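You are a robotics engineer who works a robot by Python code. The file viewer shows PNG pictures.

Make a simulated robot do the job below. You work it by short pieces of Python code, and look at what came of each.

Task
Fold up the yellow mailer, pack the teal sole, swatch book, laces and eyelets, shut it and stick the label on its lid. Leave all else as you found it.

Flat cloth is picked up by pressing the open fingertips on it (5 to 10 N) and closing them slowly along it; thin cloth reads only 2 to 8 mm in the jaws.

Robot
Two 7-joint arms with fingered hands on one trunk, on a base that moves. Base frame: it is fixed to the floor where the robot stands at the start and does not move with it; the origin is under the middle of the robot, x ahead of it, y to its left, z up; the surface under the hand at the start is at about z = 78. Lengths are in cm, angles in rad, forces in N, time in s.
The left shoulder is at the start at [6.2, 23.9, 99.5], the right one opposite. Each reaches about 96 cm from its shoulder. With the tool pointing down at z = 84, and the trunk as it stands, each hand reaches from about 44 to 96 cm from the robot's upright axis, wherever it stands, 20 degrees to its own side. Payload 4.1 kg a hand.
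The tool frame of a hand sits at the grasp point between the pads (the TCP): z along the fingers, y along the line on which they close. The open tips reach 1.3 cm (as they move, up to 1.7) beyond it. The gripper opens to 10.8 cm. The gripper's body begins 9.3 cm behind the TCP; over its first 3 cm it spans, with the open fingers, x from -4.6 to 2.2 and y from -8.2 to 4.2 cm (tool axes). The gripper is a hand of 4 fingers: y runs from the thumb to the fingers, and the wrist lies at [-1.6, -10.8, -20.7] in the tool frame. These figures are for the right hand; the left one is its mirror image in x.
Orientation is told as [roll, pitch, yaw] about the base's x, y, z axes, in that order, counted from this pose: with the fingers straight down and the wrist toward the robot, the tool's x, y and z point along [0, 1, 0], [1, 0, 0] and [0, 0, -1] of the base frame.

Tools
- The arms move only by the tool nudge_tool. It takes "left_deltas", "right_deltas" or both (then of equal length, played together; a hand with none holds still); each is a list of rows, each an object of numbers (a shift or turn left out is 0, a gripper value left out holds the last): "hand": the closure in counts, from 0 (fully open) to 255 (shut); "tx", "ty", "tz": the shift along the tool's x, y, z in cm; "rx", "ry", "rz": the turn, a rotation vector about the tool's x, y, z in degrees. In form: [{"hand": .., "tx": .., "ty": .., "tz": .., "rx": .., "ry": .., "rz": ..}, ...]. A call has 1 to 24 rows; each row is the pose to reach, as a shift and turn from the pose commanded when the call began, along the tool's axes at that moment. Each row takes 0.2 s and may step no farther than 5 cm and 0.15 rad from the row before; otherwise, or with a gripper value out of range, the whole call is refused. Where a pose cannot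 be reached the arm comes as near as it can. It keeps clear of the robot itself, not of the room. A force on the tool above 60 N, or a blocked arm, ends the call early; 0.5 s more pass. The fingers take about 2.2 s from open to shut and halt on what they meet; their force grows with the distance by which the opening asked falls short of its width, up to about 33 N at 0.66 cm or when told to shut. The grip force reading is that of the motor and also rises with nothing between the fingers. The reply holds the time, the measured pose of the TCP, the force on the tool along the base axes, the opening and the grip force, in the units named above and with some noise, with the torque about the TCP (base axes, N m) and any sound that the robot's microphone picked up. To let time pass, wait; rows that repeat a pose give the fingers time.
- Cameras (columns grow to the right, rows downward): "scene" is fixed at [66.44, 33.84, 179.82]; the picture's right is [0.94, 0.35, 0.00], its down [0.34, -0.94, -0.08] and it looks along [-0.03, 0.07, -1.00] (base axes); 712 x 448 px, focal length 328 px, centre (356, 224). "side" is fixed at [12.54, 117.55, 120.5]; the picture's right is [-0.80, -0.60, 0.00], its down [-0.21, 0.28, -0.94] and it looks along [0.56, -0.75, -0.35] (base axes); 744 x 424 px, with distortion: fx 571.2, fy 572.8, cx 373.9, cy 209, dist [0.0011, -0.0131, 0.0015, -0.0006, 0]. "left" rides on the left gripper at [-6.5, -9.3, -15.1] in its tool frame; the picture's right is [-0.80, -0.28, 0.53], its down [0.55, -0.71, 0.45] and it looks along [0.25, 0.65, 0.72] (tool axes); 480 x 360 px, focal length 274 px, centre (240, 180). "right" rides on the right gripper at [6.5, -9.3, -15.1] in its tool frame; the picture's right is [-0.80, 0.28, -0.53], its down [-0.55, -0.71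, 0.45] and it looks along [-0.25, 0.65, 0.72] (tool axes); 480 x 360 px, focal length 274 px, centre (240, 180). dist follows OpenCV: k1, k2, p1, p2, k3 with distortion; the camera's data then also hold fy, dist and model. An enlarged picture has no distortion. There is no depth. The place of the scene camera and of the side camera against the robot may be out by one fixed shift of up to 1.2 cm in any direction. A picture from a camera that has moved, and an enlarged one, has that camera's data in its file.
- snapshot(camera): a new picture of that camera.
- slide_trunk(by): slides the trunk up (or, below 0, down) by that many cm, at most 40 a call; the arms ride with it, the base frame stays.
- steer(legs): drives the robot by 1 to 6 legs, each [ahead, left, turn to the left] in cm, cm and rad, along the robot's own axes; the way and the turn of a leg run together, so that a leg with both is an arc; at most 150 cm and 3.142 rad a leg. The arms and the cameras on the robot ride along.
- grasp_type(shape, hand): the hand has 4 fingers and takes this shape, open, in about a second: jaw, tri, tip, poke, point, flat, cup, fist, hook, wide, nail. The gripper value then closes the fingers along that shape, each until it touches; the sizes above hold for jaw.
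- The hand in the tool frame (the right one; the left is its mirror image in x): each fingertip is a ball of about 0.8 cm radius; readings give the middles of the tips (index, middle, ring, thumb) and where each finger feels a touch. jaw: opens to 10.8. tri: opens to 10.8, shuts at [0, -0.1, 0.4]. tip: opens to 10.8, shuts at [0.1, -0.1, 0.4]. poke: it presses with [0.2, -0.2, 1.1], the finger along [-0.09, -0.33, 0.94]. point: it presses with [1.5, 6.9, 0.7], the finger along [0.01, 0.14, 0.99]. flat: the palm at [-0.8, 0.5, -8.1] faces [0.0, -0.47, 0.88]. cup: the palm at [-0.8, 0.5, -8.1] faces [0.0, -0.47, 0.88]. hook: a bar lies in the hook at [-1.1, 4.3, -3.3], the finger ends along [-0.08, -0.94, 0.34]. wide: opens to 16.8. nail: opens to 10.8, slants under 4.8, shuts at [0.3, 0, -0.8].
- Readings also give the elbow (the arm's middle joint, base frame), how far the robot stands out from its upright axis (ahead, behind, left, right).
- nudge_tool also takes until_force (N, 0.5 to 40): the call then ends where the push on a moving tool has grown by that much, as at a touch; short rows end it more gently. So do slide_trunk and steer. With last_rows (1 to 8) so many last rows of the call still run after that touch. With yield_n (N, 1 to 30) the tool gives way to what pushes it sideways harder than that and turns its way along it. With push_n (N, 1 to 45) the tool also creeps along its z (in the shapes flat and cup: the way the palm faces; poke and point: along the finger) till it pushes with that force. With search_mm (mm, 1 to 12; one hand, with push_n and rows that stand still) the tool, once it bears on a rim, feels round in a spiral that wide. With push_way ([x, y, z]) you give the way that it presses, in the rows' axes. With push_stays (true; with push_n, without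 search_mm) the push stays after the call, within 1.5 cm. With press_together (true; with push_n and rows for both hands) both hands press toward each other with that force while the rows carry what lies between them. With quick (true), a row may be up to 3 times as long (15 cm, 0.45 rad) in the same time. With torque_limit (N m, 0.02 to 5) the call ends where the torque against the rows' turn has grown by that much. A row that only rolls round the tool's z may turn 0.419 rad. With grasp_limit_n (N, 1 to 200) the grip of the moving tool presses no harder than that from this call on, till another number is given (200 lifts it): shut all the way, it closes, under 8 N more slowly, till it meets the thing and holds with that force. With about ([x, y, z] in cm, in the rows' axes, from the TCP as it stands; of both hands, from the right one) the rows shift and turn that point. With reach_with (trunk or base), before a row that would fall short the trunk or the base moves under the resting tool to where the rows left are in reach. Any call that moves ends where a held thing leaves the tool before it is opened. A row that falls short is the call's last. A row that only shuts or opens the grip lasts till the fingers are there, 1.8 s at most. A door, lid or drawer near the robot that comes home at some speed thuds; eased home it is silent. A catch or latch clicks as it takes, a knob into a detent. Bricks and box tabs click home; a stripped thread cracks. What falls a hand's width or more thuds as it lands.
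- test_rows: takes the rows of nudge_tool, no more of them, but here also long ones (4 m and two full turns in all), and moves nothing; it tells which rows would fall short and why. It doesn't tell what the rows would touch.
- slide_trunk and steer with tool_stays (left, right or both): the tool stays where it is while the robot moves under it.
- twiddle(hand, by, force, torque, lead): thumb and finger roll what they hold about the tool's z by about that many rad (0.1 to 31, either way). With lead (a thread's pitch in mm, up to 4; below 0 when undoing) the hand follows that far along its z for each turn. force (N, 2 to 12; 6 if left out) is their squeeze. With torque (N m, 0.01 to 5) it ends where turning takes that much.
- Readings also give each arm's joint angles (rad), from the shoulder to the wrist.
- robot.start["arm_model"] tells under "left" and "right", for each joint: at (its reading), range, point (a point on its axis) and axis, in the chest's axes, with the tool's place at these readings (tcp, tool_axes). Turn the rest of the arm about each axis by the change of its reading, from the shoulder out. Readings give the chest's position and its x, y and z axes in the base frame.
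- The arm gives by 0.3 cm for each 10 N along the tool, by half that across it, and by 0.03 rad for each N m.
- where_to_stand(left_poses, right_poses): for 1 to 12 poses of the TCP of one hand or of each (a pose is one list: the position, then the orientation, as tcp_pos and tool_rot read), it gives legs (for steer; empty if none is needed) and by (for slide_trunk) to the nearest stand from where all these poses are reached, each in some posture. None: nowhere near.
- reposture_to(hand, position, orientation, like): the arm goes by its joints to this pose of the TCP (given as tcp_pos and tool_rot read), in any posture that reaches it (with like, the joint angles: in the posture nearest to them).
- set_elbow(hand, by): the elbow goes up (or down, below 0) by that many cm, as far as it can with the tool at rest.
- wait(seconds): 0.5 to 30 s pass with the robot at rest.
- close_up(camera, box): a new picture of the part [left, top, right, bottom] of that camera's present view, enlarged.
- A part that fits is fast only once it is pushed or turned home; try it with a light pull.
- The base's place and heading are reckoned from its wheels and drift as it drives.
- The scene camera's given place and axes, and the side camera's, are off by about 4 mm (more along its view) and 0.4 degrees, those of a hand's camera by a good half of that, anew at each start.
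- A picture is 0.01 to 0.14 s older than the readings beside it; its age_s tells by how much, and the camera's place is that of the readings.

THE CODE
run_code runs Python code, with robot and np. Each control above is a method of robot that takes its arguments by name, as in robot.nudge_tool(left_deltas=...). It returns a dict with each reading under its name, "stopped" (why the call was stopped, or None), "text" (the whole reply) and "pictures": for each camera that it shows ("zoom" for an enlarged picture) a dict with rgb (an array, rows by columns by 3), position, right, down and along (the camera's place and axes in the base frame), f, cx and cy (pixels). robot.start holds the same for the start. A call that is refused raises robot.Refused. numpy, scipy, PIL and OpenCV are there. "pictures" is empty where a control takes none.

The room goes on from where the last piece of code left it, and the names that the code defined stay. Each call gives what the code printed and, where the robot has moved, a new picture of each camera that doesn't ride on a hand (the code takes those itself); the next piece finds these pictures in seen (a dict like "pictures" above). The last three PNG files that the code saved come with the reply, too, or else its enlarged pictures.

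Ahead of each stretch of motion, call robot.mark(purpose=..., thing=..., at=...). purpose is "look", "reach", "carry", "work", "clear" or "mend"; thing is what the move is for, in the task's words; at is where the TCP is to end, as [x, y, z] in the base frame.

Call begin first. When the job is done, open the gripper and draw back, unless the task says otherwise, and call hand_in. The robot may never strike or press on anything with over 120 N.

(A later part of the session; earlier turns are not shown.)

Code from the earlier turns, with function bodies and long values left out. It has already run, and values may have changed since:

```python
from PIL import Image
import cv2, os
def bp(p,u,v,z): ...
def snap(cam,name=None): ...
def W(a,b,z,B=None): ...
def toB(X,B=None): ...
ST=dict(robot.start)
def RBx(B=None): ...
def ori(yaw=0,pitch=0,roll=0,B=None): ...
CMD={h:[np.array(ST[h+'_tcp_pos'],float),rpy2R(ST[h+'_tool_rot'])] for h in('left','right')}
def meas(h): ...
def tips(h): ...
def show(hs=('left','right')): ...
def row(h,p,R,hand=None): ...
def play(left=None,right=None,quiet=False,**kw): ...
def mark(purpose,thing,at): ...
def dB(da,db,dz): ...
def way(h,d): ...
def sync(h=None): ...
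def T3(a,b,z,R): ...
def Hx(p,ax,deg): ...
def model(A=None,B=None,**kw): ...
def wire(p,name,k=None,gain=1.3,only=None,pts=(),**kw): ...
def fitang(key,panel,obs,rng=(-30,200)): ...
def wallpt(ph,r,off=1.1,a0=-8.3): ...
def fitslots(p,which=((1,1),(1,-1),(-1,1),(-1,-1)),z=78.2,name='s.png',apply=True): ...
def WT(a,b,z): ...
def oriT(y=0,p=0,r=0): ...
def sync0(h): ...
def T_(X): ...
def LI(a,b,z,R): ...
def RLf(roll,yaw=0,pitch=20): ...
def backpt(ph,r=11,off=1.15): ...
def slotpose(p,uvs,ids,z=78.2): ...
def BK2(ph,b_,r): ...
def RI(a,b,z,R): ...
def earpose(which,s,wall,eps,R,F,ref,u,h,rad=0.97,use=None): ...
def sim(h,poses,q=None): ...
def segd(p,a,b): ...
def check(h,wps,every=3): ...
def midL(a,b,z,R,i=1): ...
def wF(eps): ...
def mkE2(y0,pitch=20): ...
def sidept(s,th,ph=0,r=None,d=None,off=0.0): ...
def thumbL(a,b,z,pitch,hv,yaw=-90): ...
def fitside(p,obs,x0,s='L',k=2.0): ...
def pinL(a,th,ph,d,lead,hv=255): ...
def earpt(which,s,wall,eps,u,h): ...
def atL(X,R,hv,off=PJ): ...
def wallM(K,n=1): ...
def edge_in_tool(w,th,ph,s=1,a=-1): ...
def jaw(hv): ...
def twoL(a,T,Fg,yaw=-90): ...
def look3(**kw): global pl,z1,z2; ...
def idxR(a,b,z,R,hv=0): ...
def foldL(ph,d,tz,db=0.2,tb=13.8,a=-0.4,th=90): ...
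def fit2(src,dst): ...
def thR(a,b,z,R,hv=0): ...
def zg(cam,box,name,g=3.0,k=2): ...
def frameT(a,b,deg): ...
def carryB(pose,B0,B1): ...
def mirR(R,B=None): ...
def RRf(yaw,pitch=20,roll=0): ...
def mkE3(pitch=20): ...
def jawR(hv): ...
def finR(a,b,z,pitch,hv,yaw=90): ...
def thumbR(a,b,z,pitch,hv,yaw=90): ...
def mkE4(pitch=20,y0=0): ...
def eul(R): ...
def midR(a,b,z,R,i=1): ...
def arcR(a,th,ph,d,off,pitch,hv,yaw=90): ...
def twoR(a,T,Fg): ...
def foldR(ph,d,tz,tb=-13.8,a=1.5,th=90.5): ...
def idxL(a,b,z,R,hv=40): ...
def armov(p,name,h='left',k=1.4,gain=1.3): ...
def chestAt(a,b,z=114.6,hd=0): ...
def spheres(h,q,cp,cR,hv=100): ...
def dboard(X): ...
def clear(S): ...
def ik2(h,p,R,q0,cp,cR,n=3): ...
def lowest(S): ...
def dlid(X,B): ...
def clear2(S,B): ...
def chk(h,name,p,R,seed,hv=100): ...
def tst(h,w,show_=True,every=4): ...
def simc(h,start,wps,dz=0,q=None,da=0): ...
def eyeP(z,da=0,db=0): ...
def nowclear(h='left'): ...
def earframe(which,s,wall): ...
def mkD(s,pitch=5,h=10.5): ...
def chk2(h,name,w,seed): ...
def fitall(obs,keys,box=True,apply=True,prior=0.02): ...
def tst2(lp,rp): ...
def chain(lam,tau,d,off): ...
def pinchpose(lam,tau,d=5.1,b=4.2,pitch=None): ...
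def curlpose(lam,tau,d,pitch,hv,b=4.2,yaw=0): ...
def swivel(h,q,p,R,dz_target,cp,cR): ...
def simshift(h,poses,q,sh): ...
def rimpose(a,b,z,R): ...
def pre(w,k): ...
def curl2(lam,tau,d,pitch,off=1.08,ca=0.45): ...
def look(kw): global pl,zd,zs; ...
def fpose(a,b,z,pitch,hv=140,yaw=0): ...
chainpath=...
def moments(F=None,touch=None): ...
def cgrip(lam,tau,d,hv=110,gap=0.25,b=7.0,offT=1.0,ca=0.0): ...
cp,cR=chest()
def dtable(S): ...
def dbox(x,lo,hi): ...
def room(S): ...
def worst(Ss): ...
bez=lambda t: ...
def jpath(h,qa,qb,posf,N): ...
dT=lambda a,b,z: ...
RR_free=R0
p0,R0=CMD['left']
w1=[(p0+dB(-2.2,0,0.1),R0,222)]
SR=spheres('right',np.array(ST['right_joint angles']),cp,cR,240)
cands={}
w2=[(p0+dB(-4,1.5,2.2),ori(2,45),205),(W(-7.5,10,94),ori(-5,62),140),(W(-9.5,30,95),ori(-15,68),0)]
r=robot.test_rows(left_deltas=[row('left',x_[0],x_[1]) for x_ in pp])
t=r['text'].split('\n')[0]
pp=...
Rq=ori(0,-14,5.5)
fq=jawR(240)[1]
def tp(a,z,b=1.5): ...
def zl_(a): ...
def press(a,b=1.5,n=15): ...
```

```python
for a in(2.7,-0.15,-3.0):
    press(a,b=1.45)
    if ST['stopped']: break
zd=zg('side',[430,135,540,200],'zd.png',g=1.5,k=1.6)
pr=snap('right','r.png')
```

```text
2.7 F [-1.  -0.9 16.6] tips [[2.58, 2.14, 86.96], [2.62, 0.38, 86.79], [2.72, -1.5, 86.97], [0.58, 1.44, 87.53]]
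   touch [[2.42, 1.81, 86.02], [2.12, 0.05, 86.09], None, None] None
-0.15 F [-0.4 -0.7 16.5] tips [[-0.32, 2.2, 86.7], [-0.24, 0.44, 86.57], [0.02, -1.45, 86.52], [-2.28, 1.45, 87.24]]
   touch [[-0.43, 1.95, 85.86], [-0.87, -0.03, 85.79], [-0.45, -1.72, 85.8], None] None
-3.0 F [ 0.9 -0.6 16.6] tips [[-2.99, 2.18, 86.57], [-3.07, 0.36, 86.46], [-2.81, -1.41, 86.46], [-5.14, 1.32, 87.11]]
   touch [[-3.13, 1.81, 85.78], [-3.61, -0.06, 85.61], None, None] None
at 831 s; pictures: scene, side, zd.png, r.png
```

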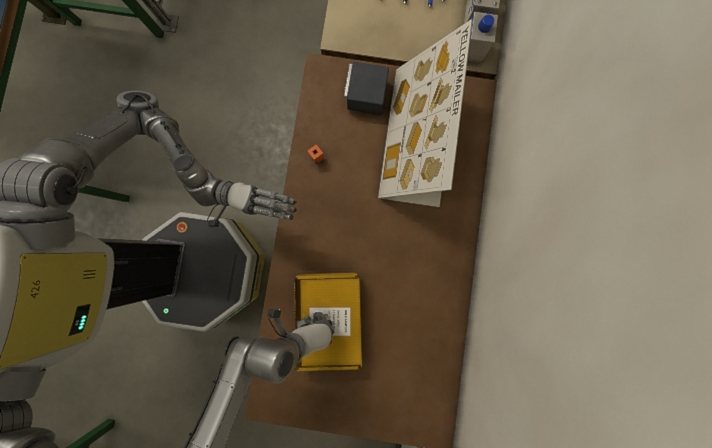

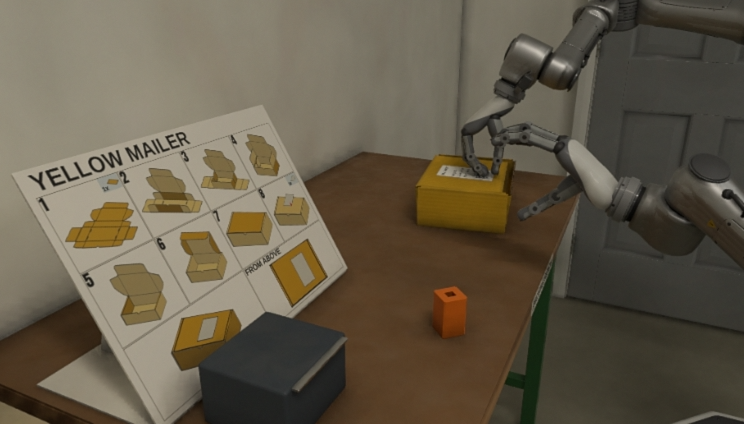

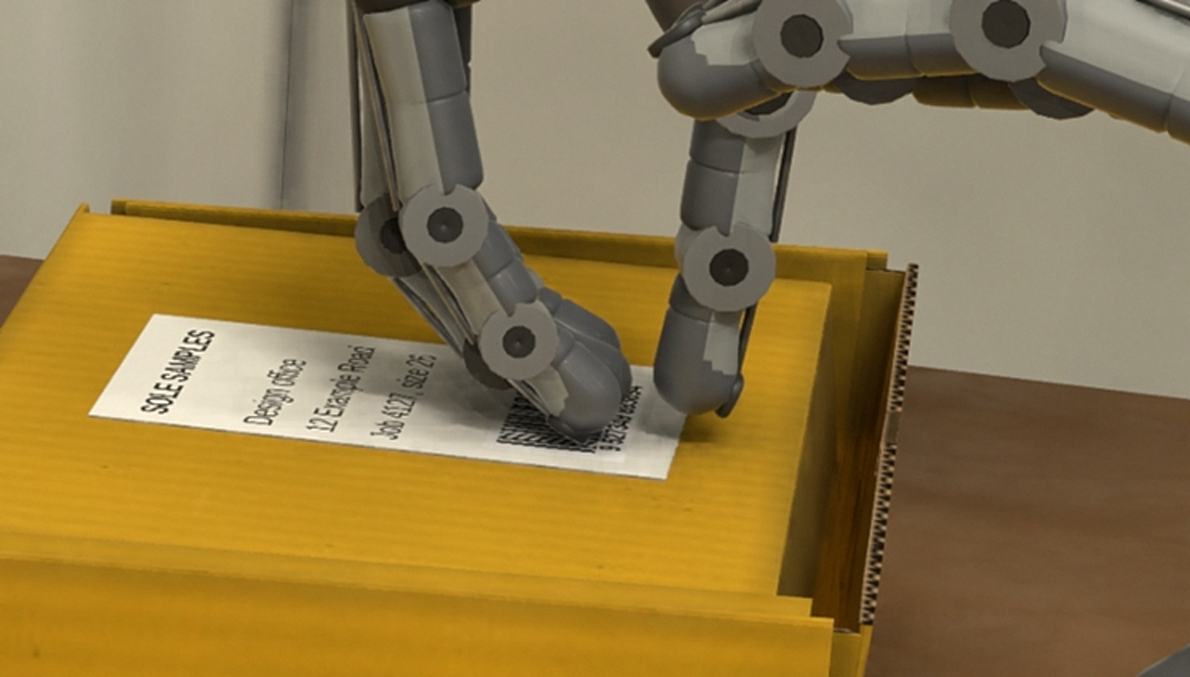

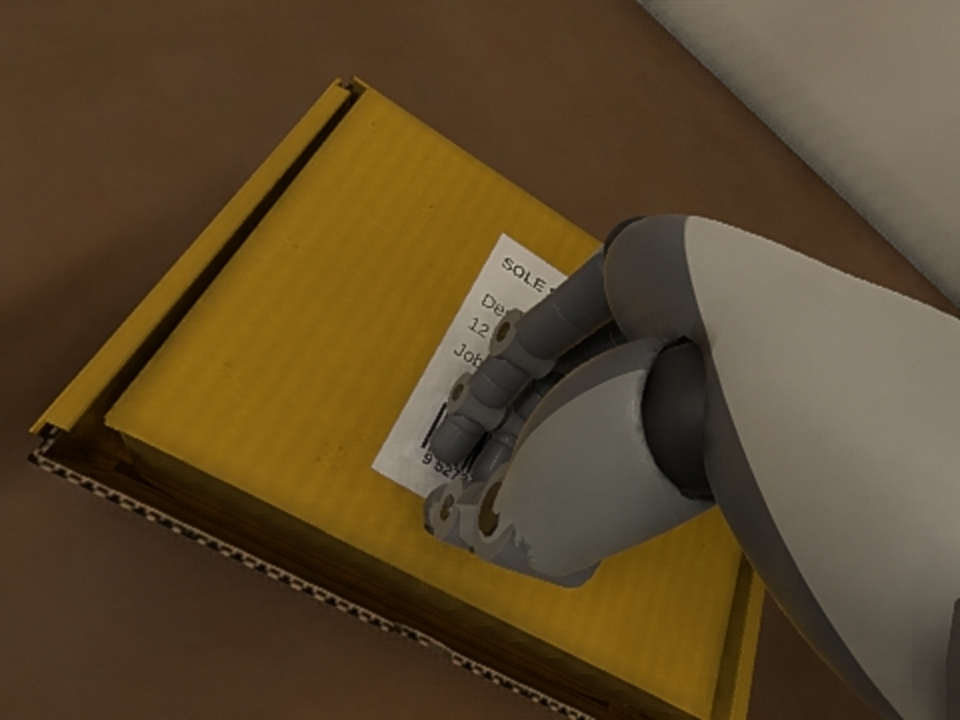

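```python
for a in(-2.9,2.8):
    press(a,b=-1.15)
    if ST['stopped']: break
zd=zg('side',[430,135,540,200],'zd.png',g=1.5,k=1.6)
```

```text
-2.9 F [-0.1 -2.1 17.7] tips [[-3.15, -0.3, 86.54], [-3.23, -2.01, 86.43], [-2.88, -3.92, 86.52], [-5.23, -1.07, 87.09]]
   touch [[-3.3, -0.49, 85.79], [-3.58, -2.44, 85.74], None, None] None
2.8 F [ 1.3  1.9 16.8] tips [[2.75, -0.59, 86.81], [2.77, -2.44, 86.68], [3.15, -4.24, 86.77], [0.79, -1.39, 87.34]]
   touch [[2.89, -0.95, 85.99], [2.42, -2.74, 85.86], None, None] None
at 837 s; pictures: scene, side, zd.png
```

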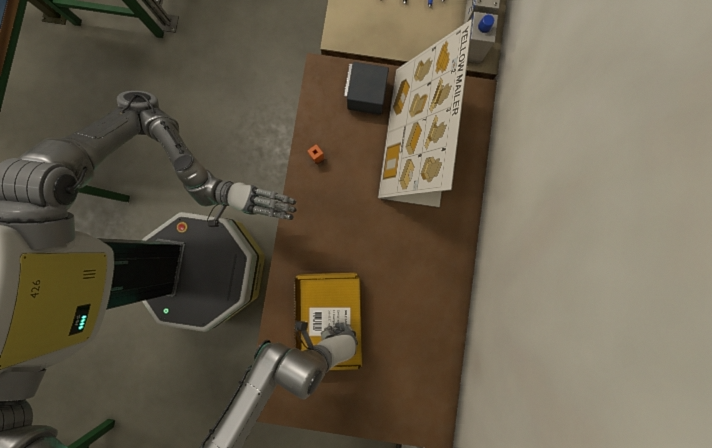

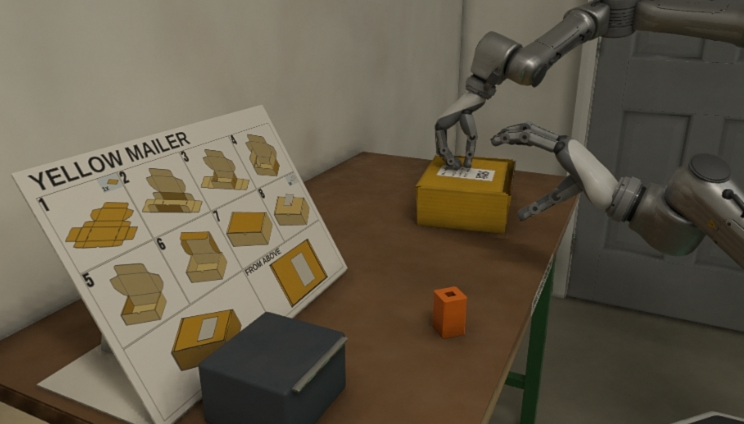

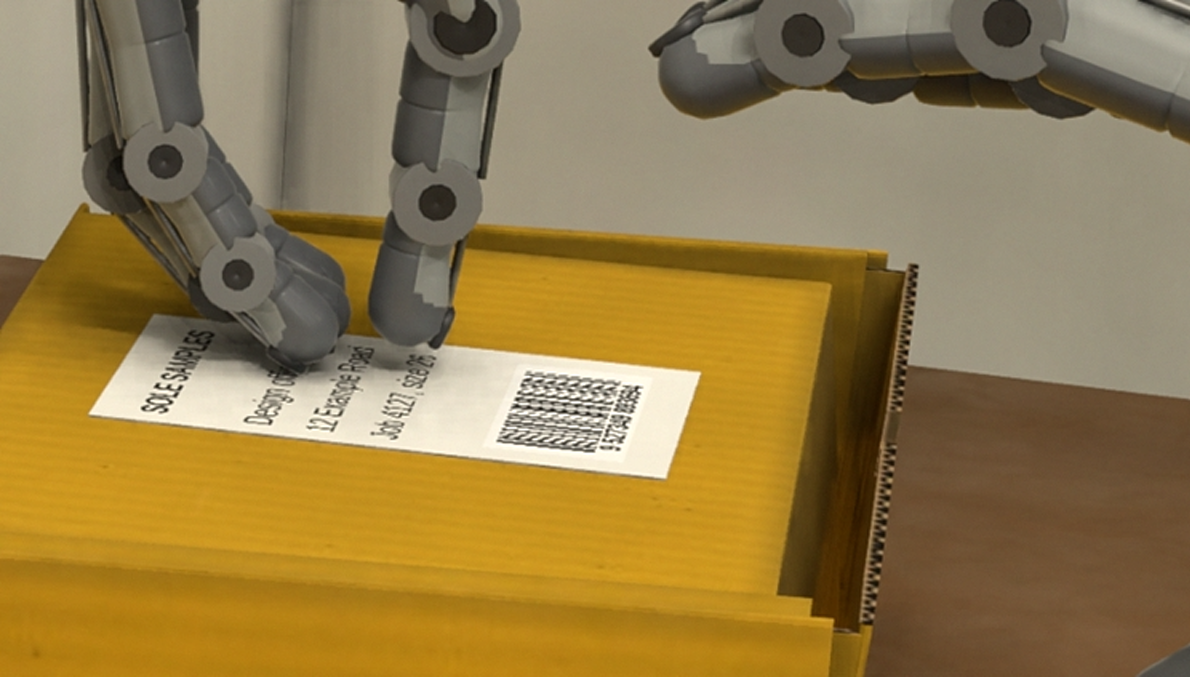

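```python
p0,R0=CMD['right']
pp=chainpath('right',([(p0+dB(0,0,2.5),R0,240)],dict(n=2)),([(p0+dB(-1,-4,8),ori(0,-10,3),170),(W(-6,-24,102),ori(-5,0),0)],dict(n=11)))
r=robot.test_rows(right_deltas=[row('right',x_[0],x_[1]) for x_ in pp]); t=r['text'].split('\n')[0]; print(len(pp),t)
if 'short' not in t:
    mark('clear','label',pp[-1][0])
    play(right=pp); show(['left'])
    zs=zg('scene',[280,262,380,382],'zs.png',g=1.2,k=2)
    zd=zg('side',[410,145,540,245],'zd.png',g=1.8,k=1.4)
    pr=snap('right','r.png')
```

```text
13 every row is in reach
t 841.1 stopped: None
right box [ -5.96 -24.16 101.93] cmd [ -6. -24. 102.] F(box) [-0.1  0.9  0.3] w 10.34 grip 0.2 q [ 1.7   1.31 -1.62  2.05  1.22 -1.01  1.18] elb [-45. -44. 127.]
   tips [[0.13, -23.88, 101.5], [0.06, -25.72, 101.45], [-0.03, -27.42, 101.71], [-12.15, -24.21, 101.78]]
   > right joints allow a turn about the tool's z of: [2.793, -3.491]
t 841.1 stopped: None
left box [-9.41 29.81 94.79] cmd [-9.5 30.  95. ] F(box) [-1.4  0.6  0.1] w 10.53 grip 0.0 q [-0.15  0.79 -0.05  2.5   2.7   0.59 -2.02] elb [-54.  62.  85.]
   tips [[-7.12, 28.29, 100.21], [-6.58, 30.0, 100.29], [-6.33, 31.87, 100.55], [-11.33, 31.05, 89.13]]
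   > right joints allow a turn about the tool's z of: [2.793, -3.491]
at 841 s; pictures: scene, side, zs.png, zd.png, r.png
```

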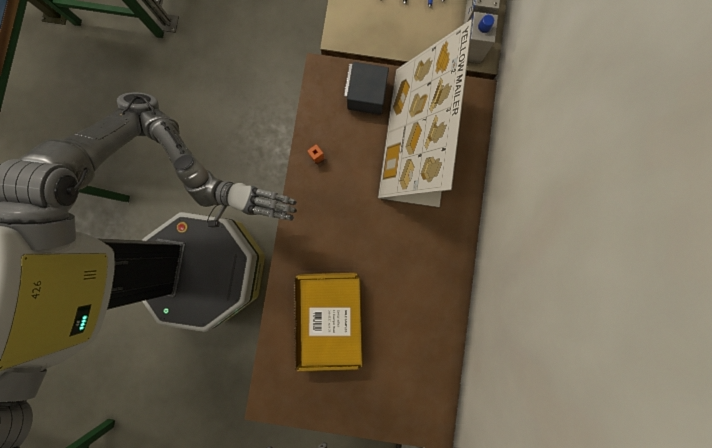

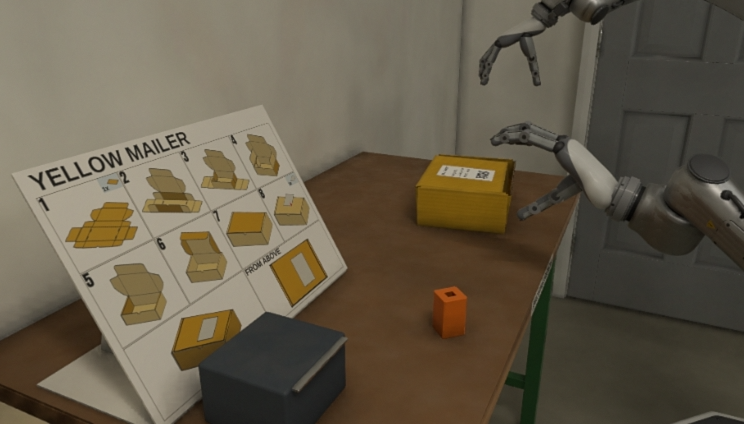

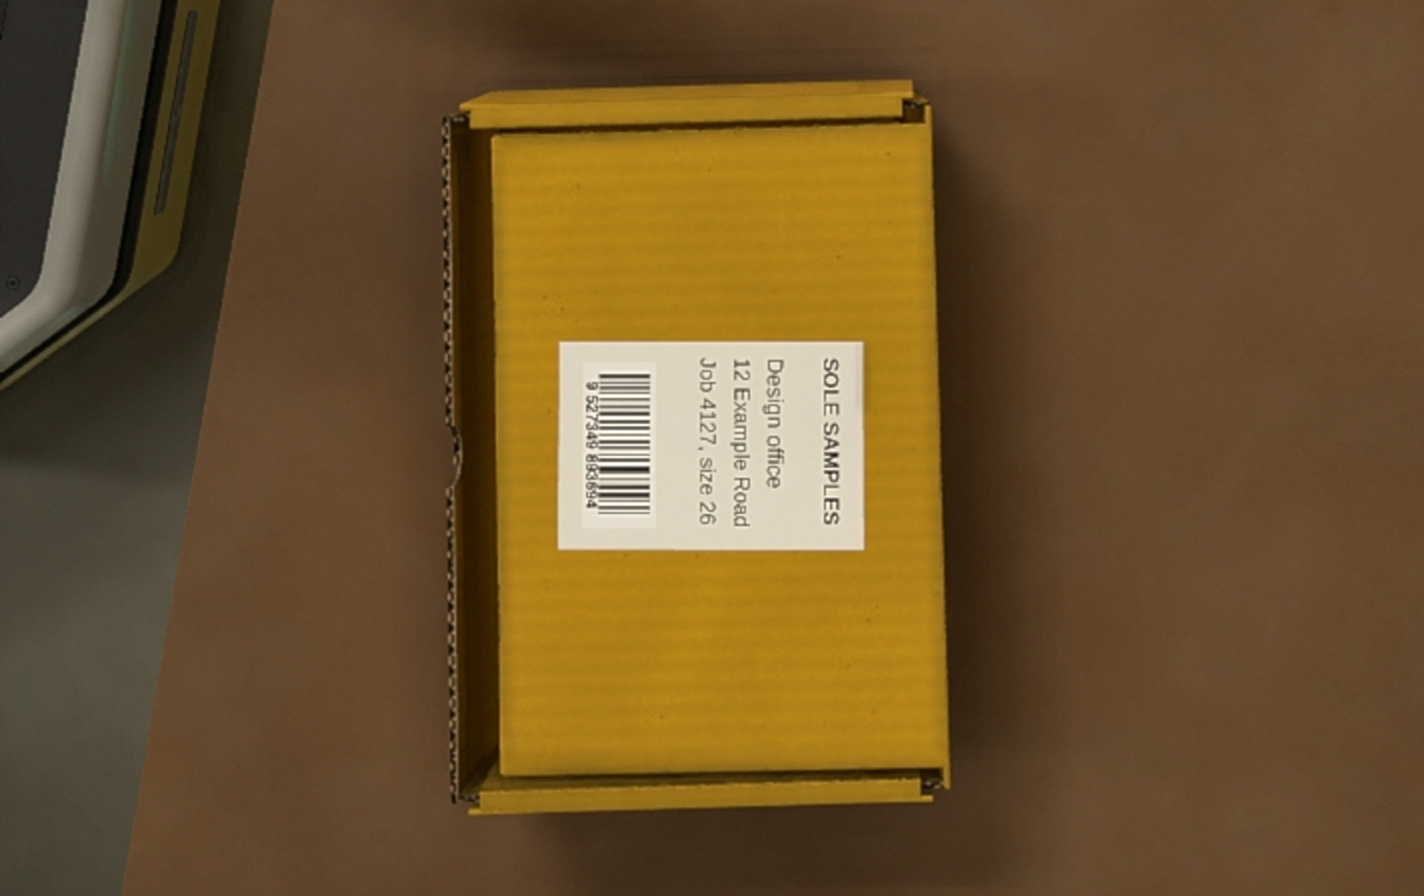

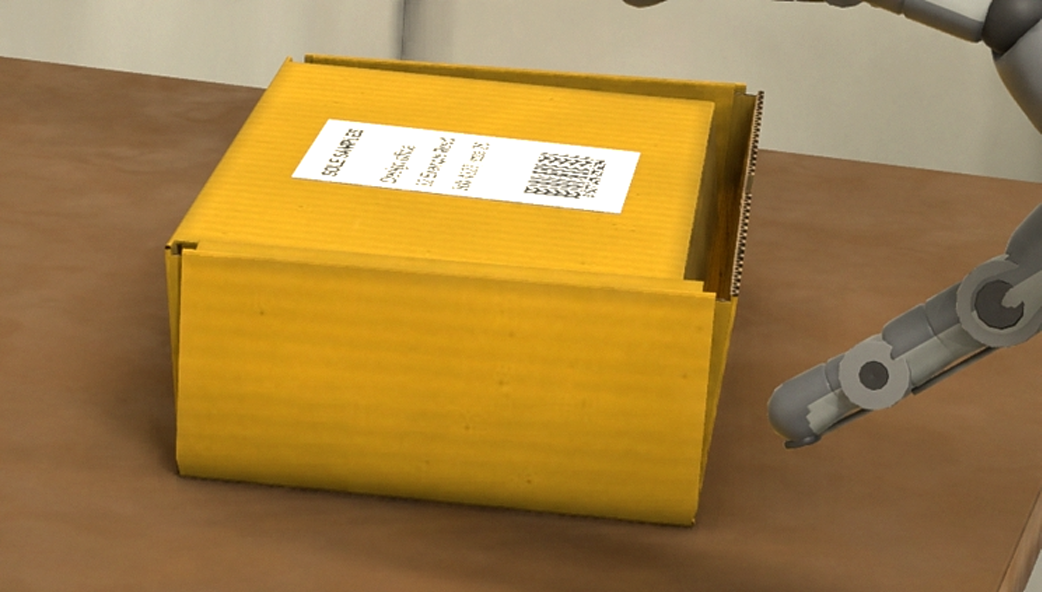

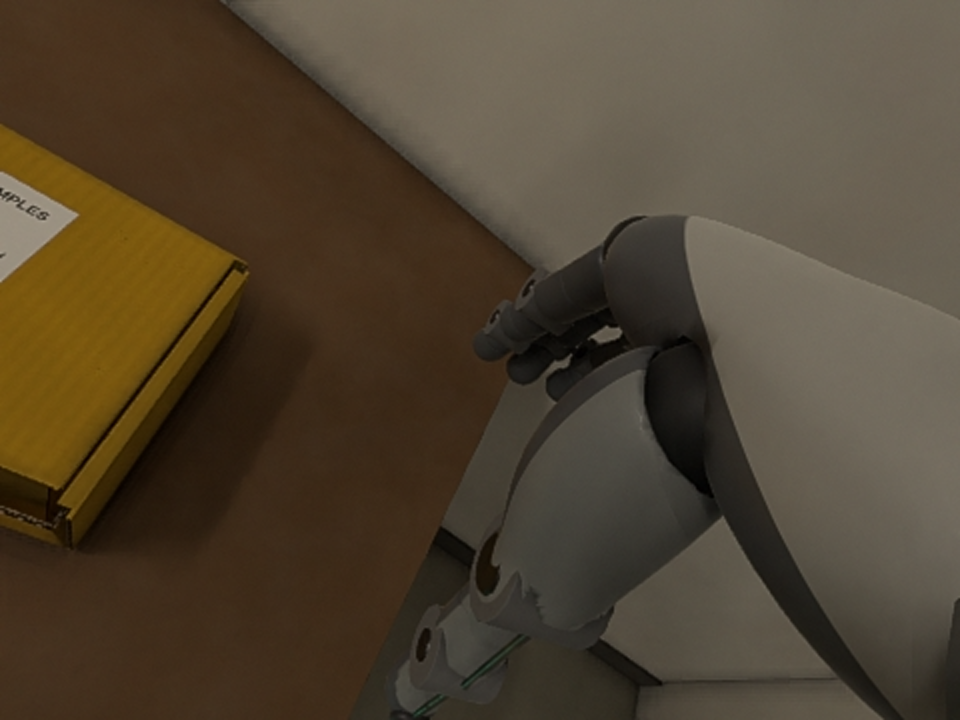

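```python
lab=np.array([toB(bp(zs,u/2,v/2,z)) for (u,v),z in(((559,342),85.7),((863,342),86.0),((864,550),86.0),((558,549),85.7))])
lid=np.array([toB(bp(zs,u/2,v/2,z)) for (u,v),z in(((492,137),85.6),((931,124),85.95),((948,770),85.95),((500,775),85.6))])
print('label centre',np.round(lab.mean(0),2),'lid centre',np.round(lid.mean(0),2),'yaw',np.round(np.degrees(np.arctan2(*((lab[1]+lab[2]-lab[0]-lab[3])[1::-1]))),1))
a=np.asarray(robot.start['pictures']['scene']['rgb']).astype(np.uint8); b=np.asarray(snap('scene')['rgb']).astype(np.uint8)
c=np.hstack([a[0:230,280:520],b[0:230,280:520]]); Image.fromarray(cv2.resize(c,None,fx=2.5,fy=2.5,interpolation=cv2.INTER_CUBIC)).save('cmp.png')
a=np.asarray(robot.start['pictures']['side']['rgb']).astype(np.uint8); b=np.asarray(snap('side')['rgb']).astype(np.uint8)
Image.fromarray(np.vstack([a,b])).save('cmp2.png')
```

```text
label centre [ 1.03  0.14 85.85] lid centre [ 1.26  0.02 85.78] yaw -1.3
at 841 s; pictures: cmp.png, cmp2.png
```

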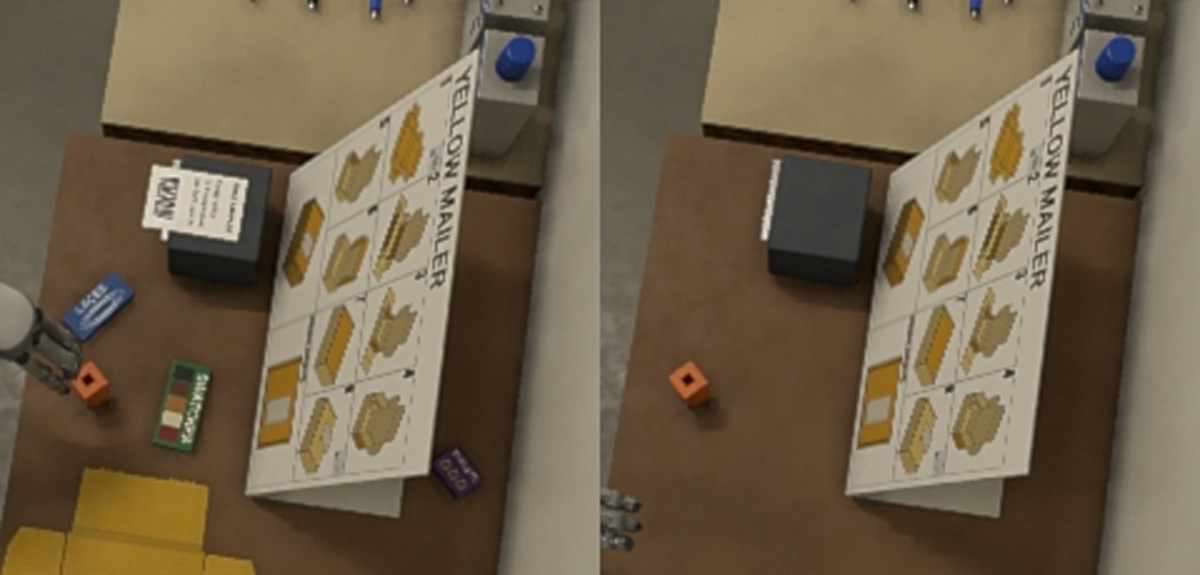

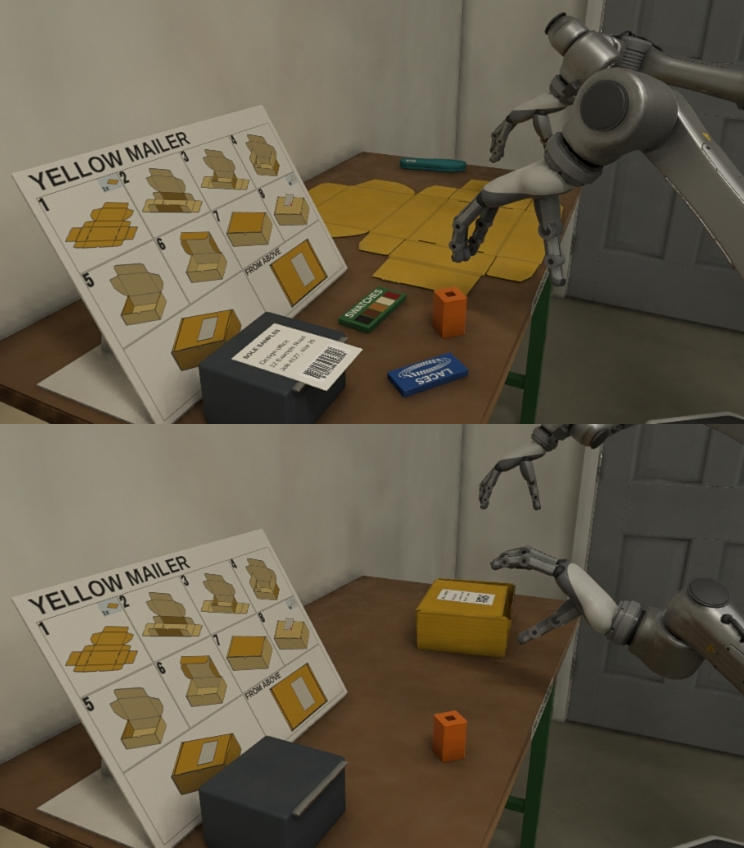

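Request:
hand_in()

```text
Handed in.
```

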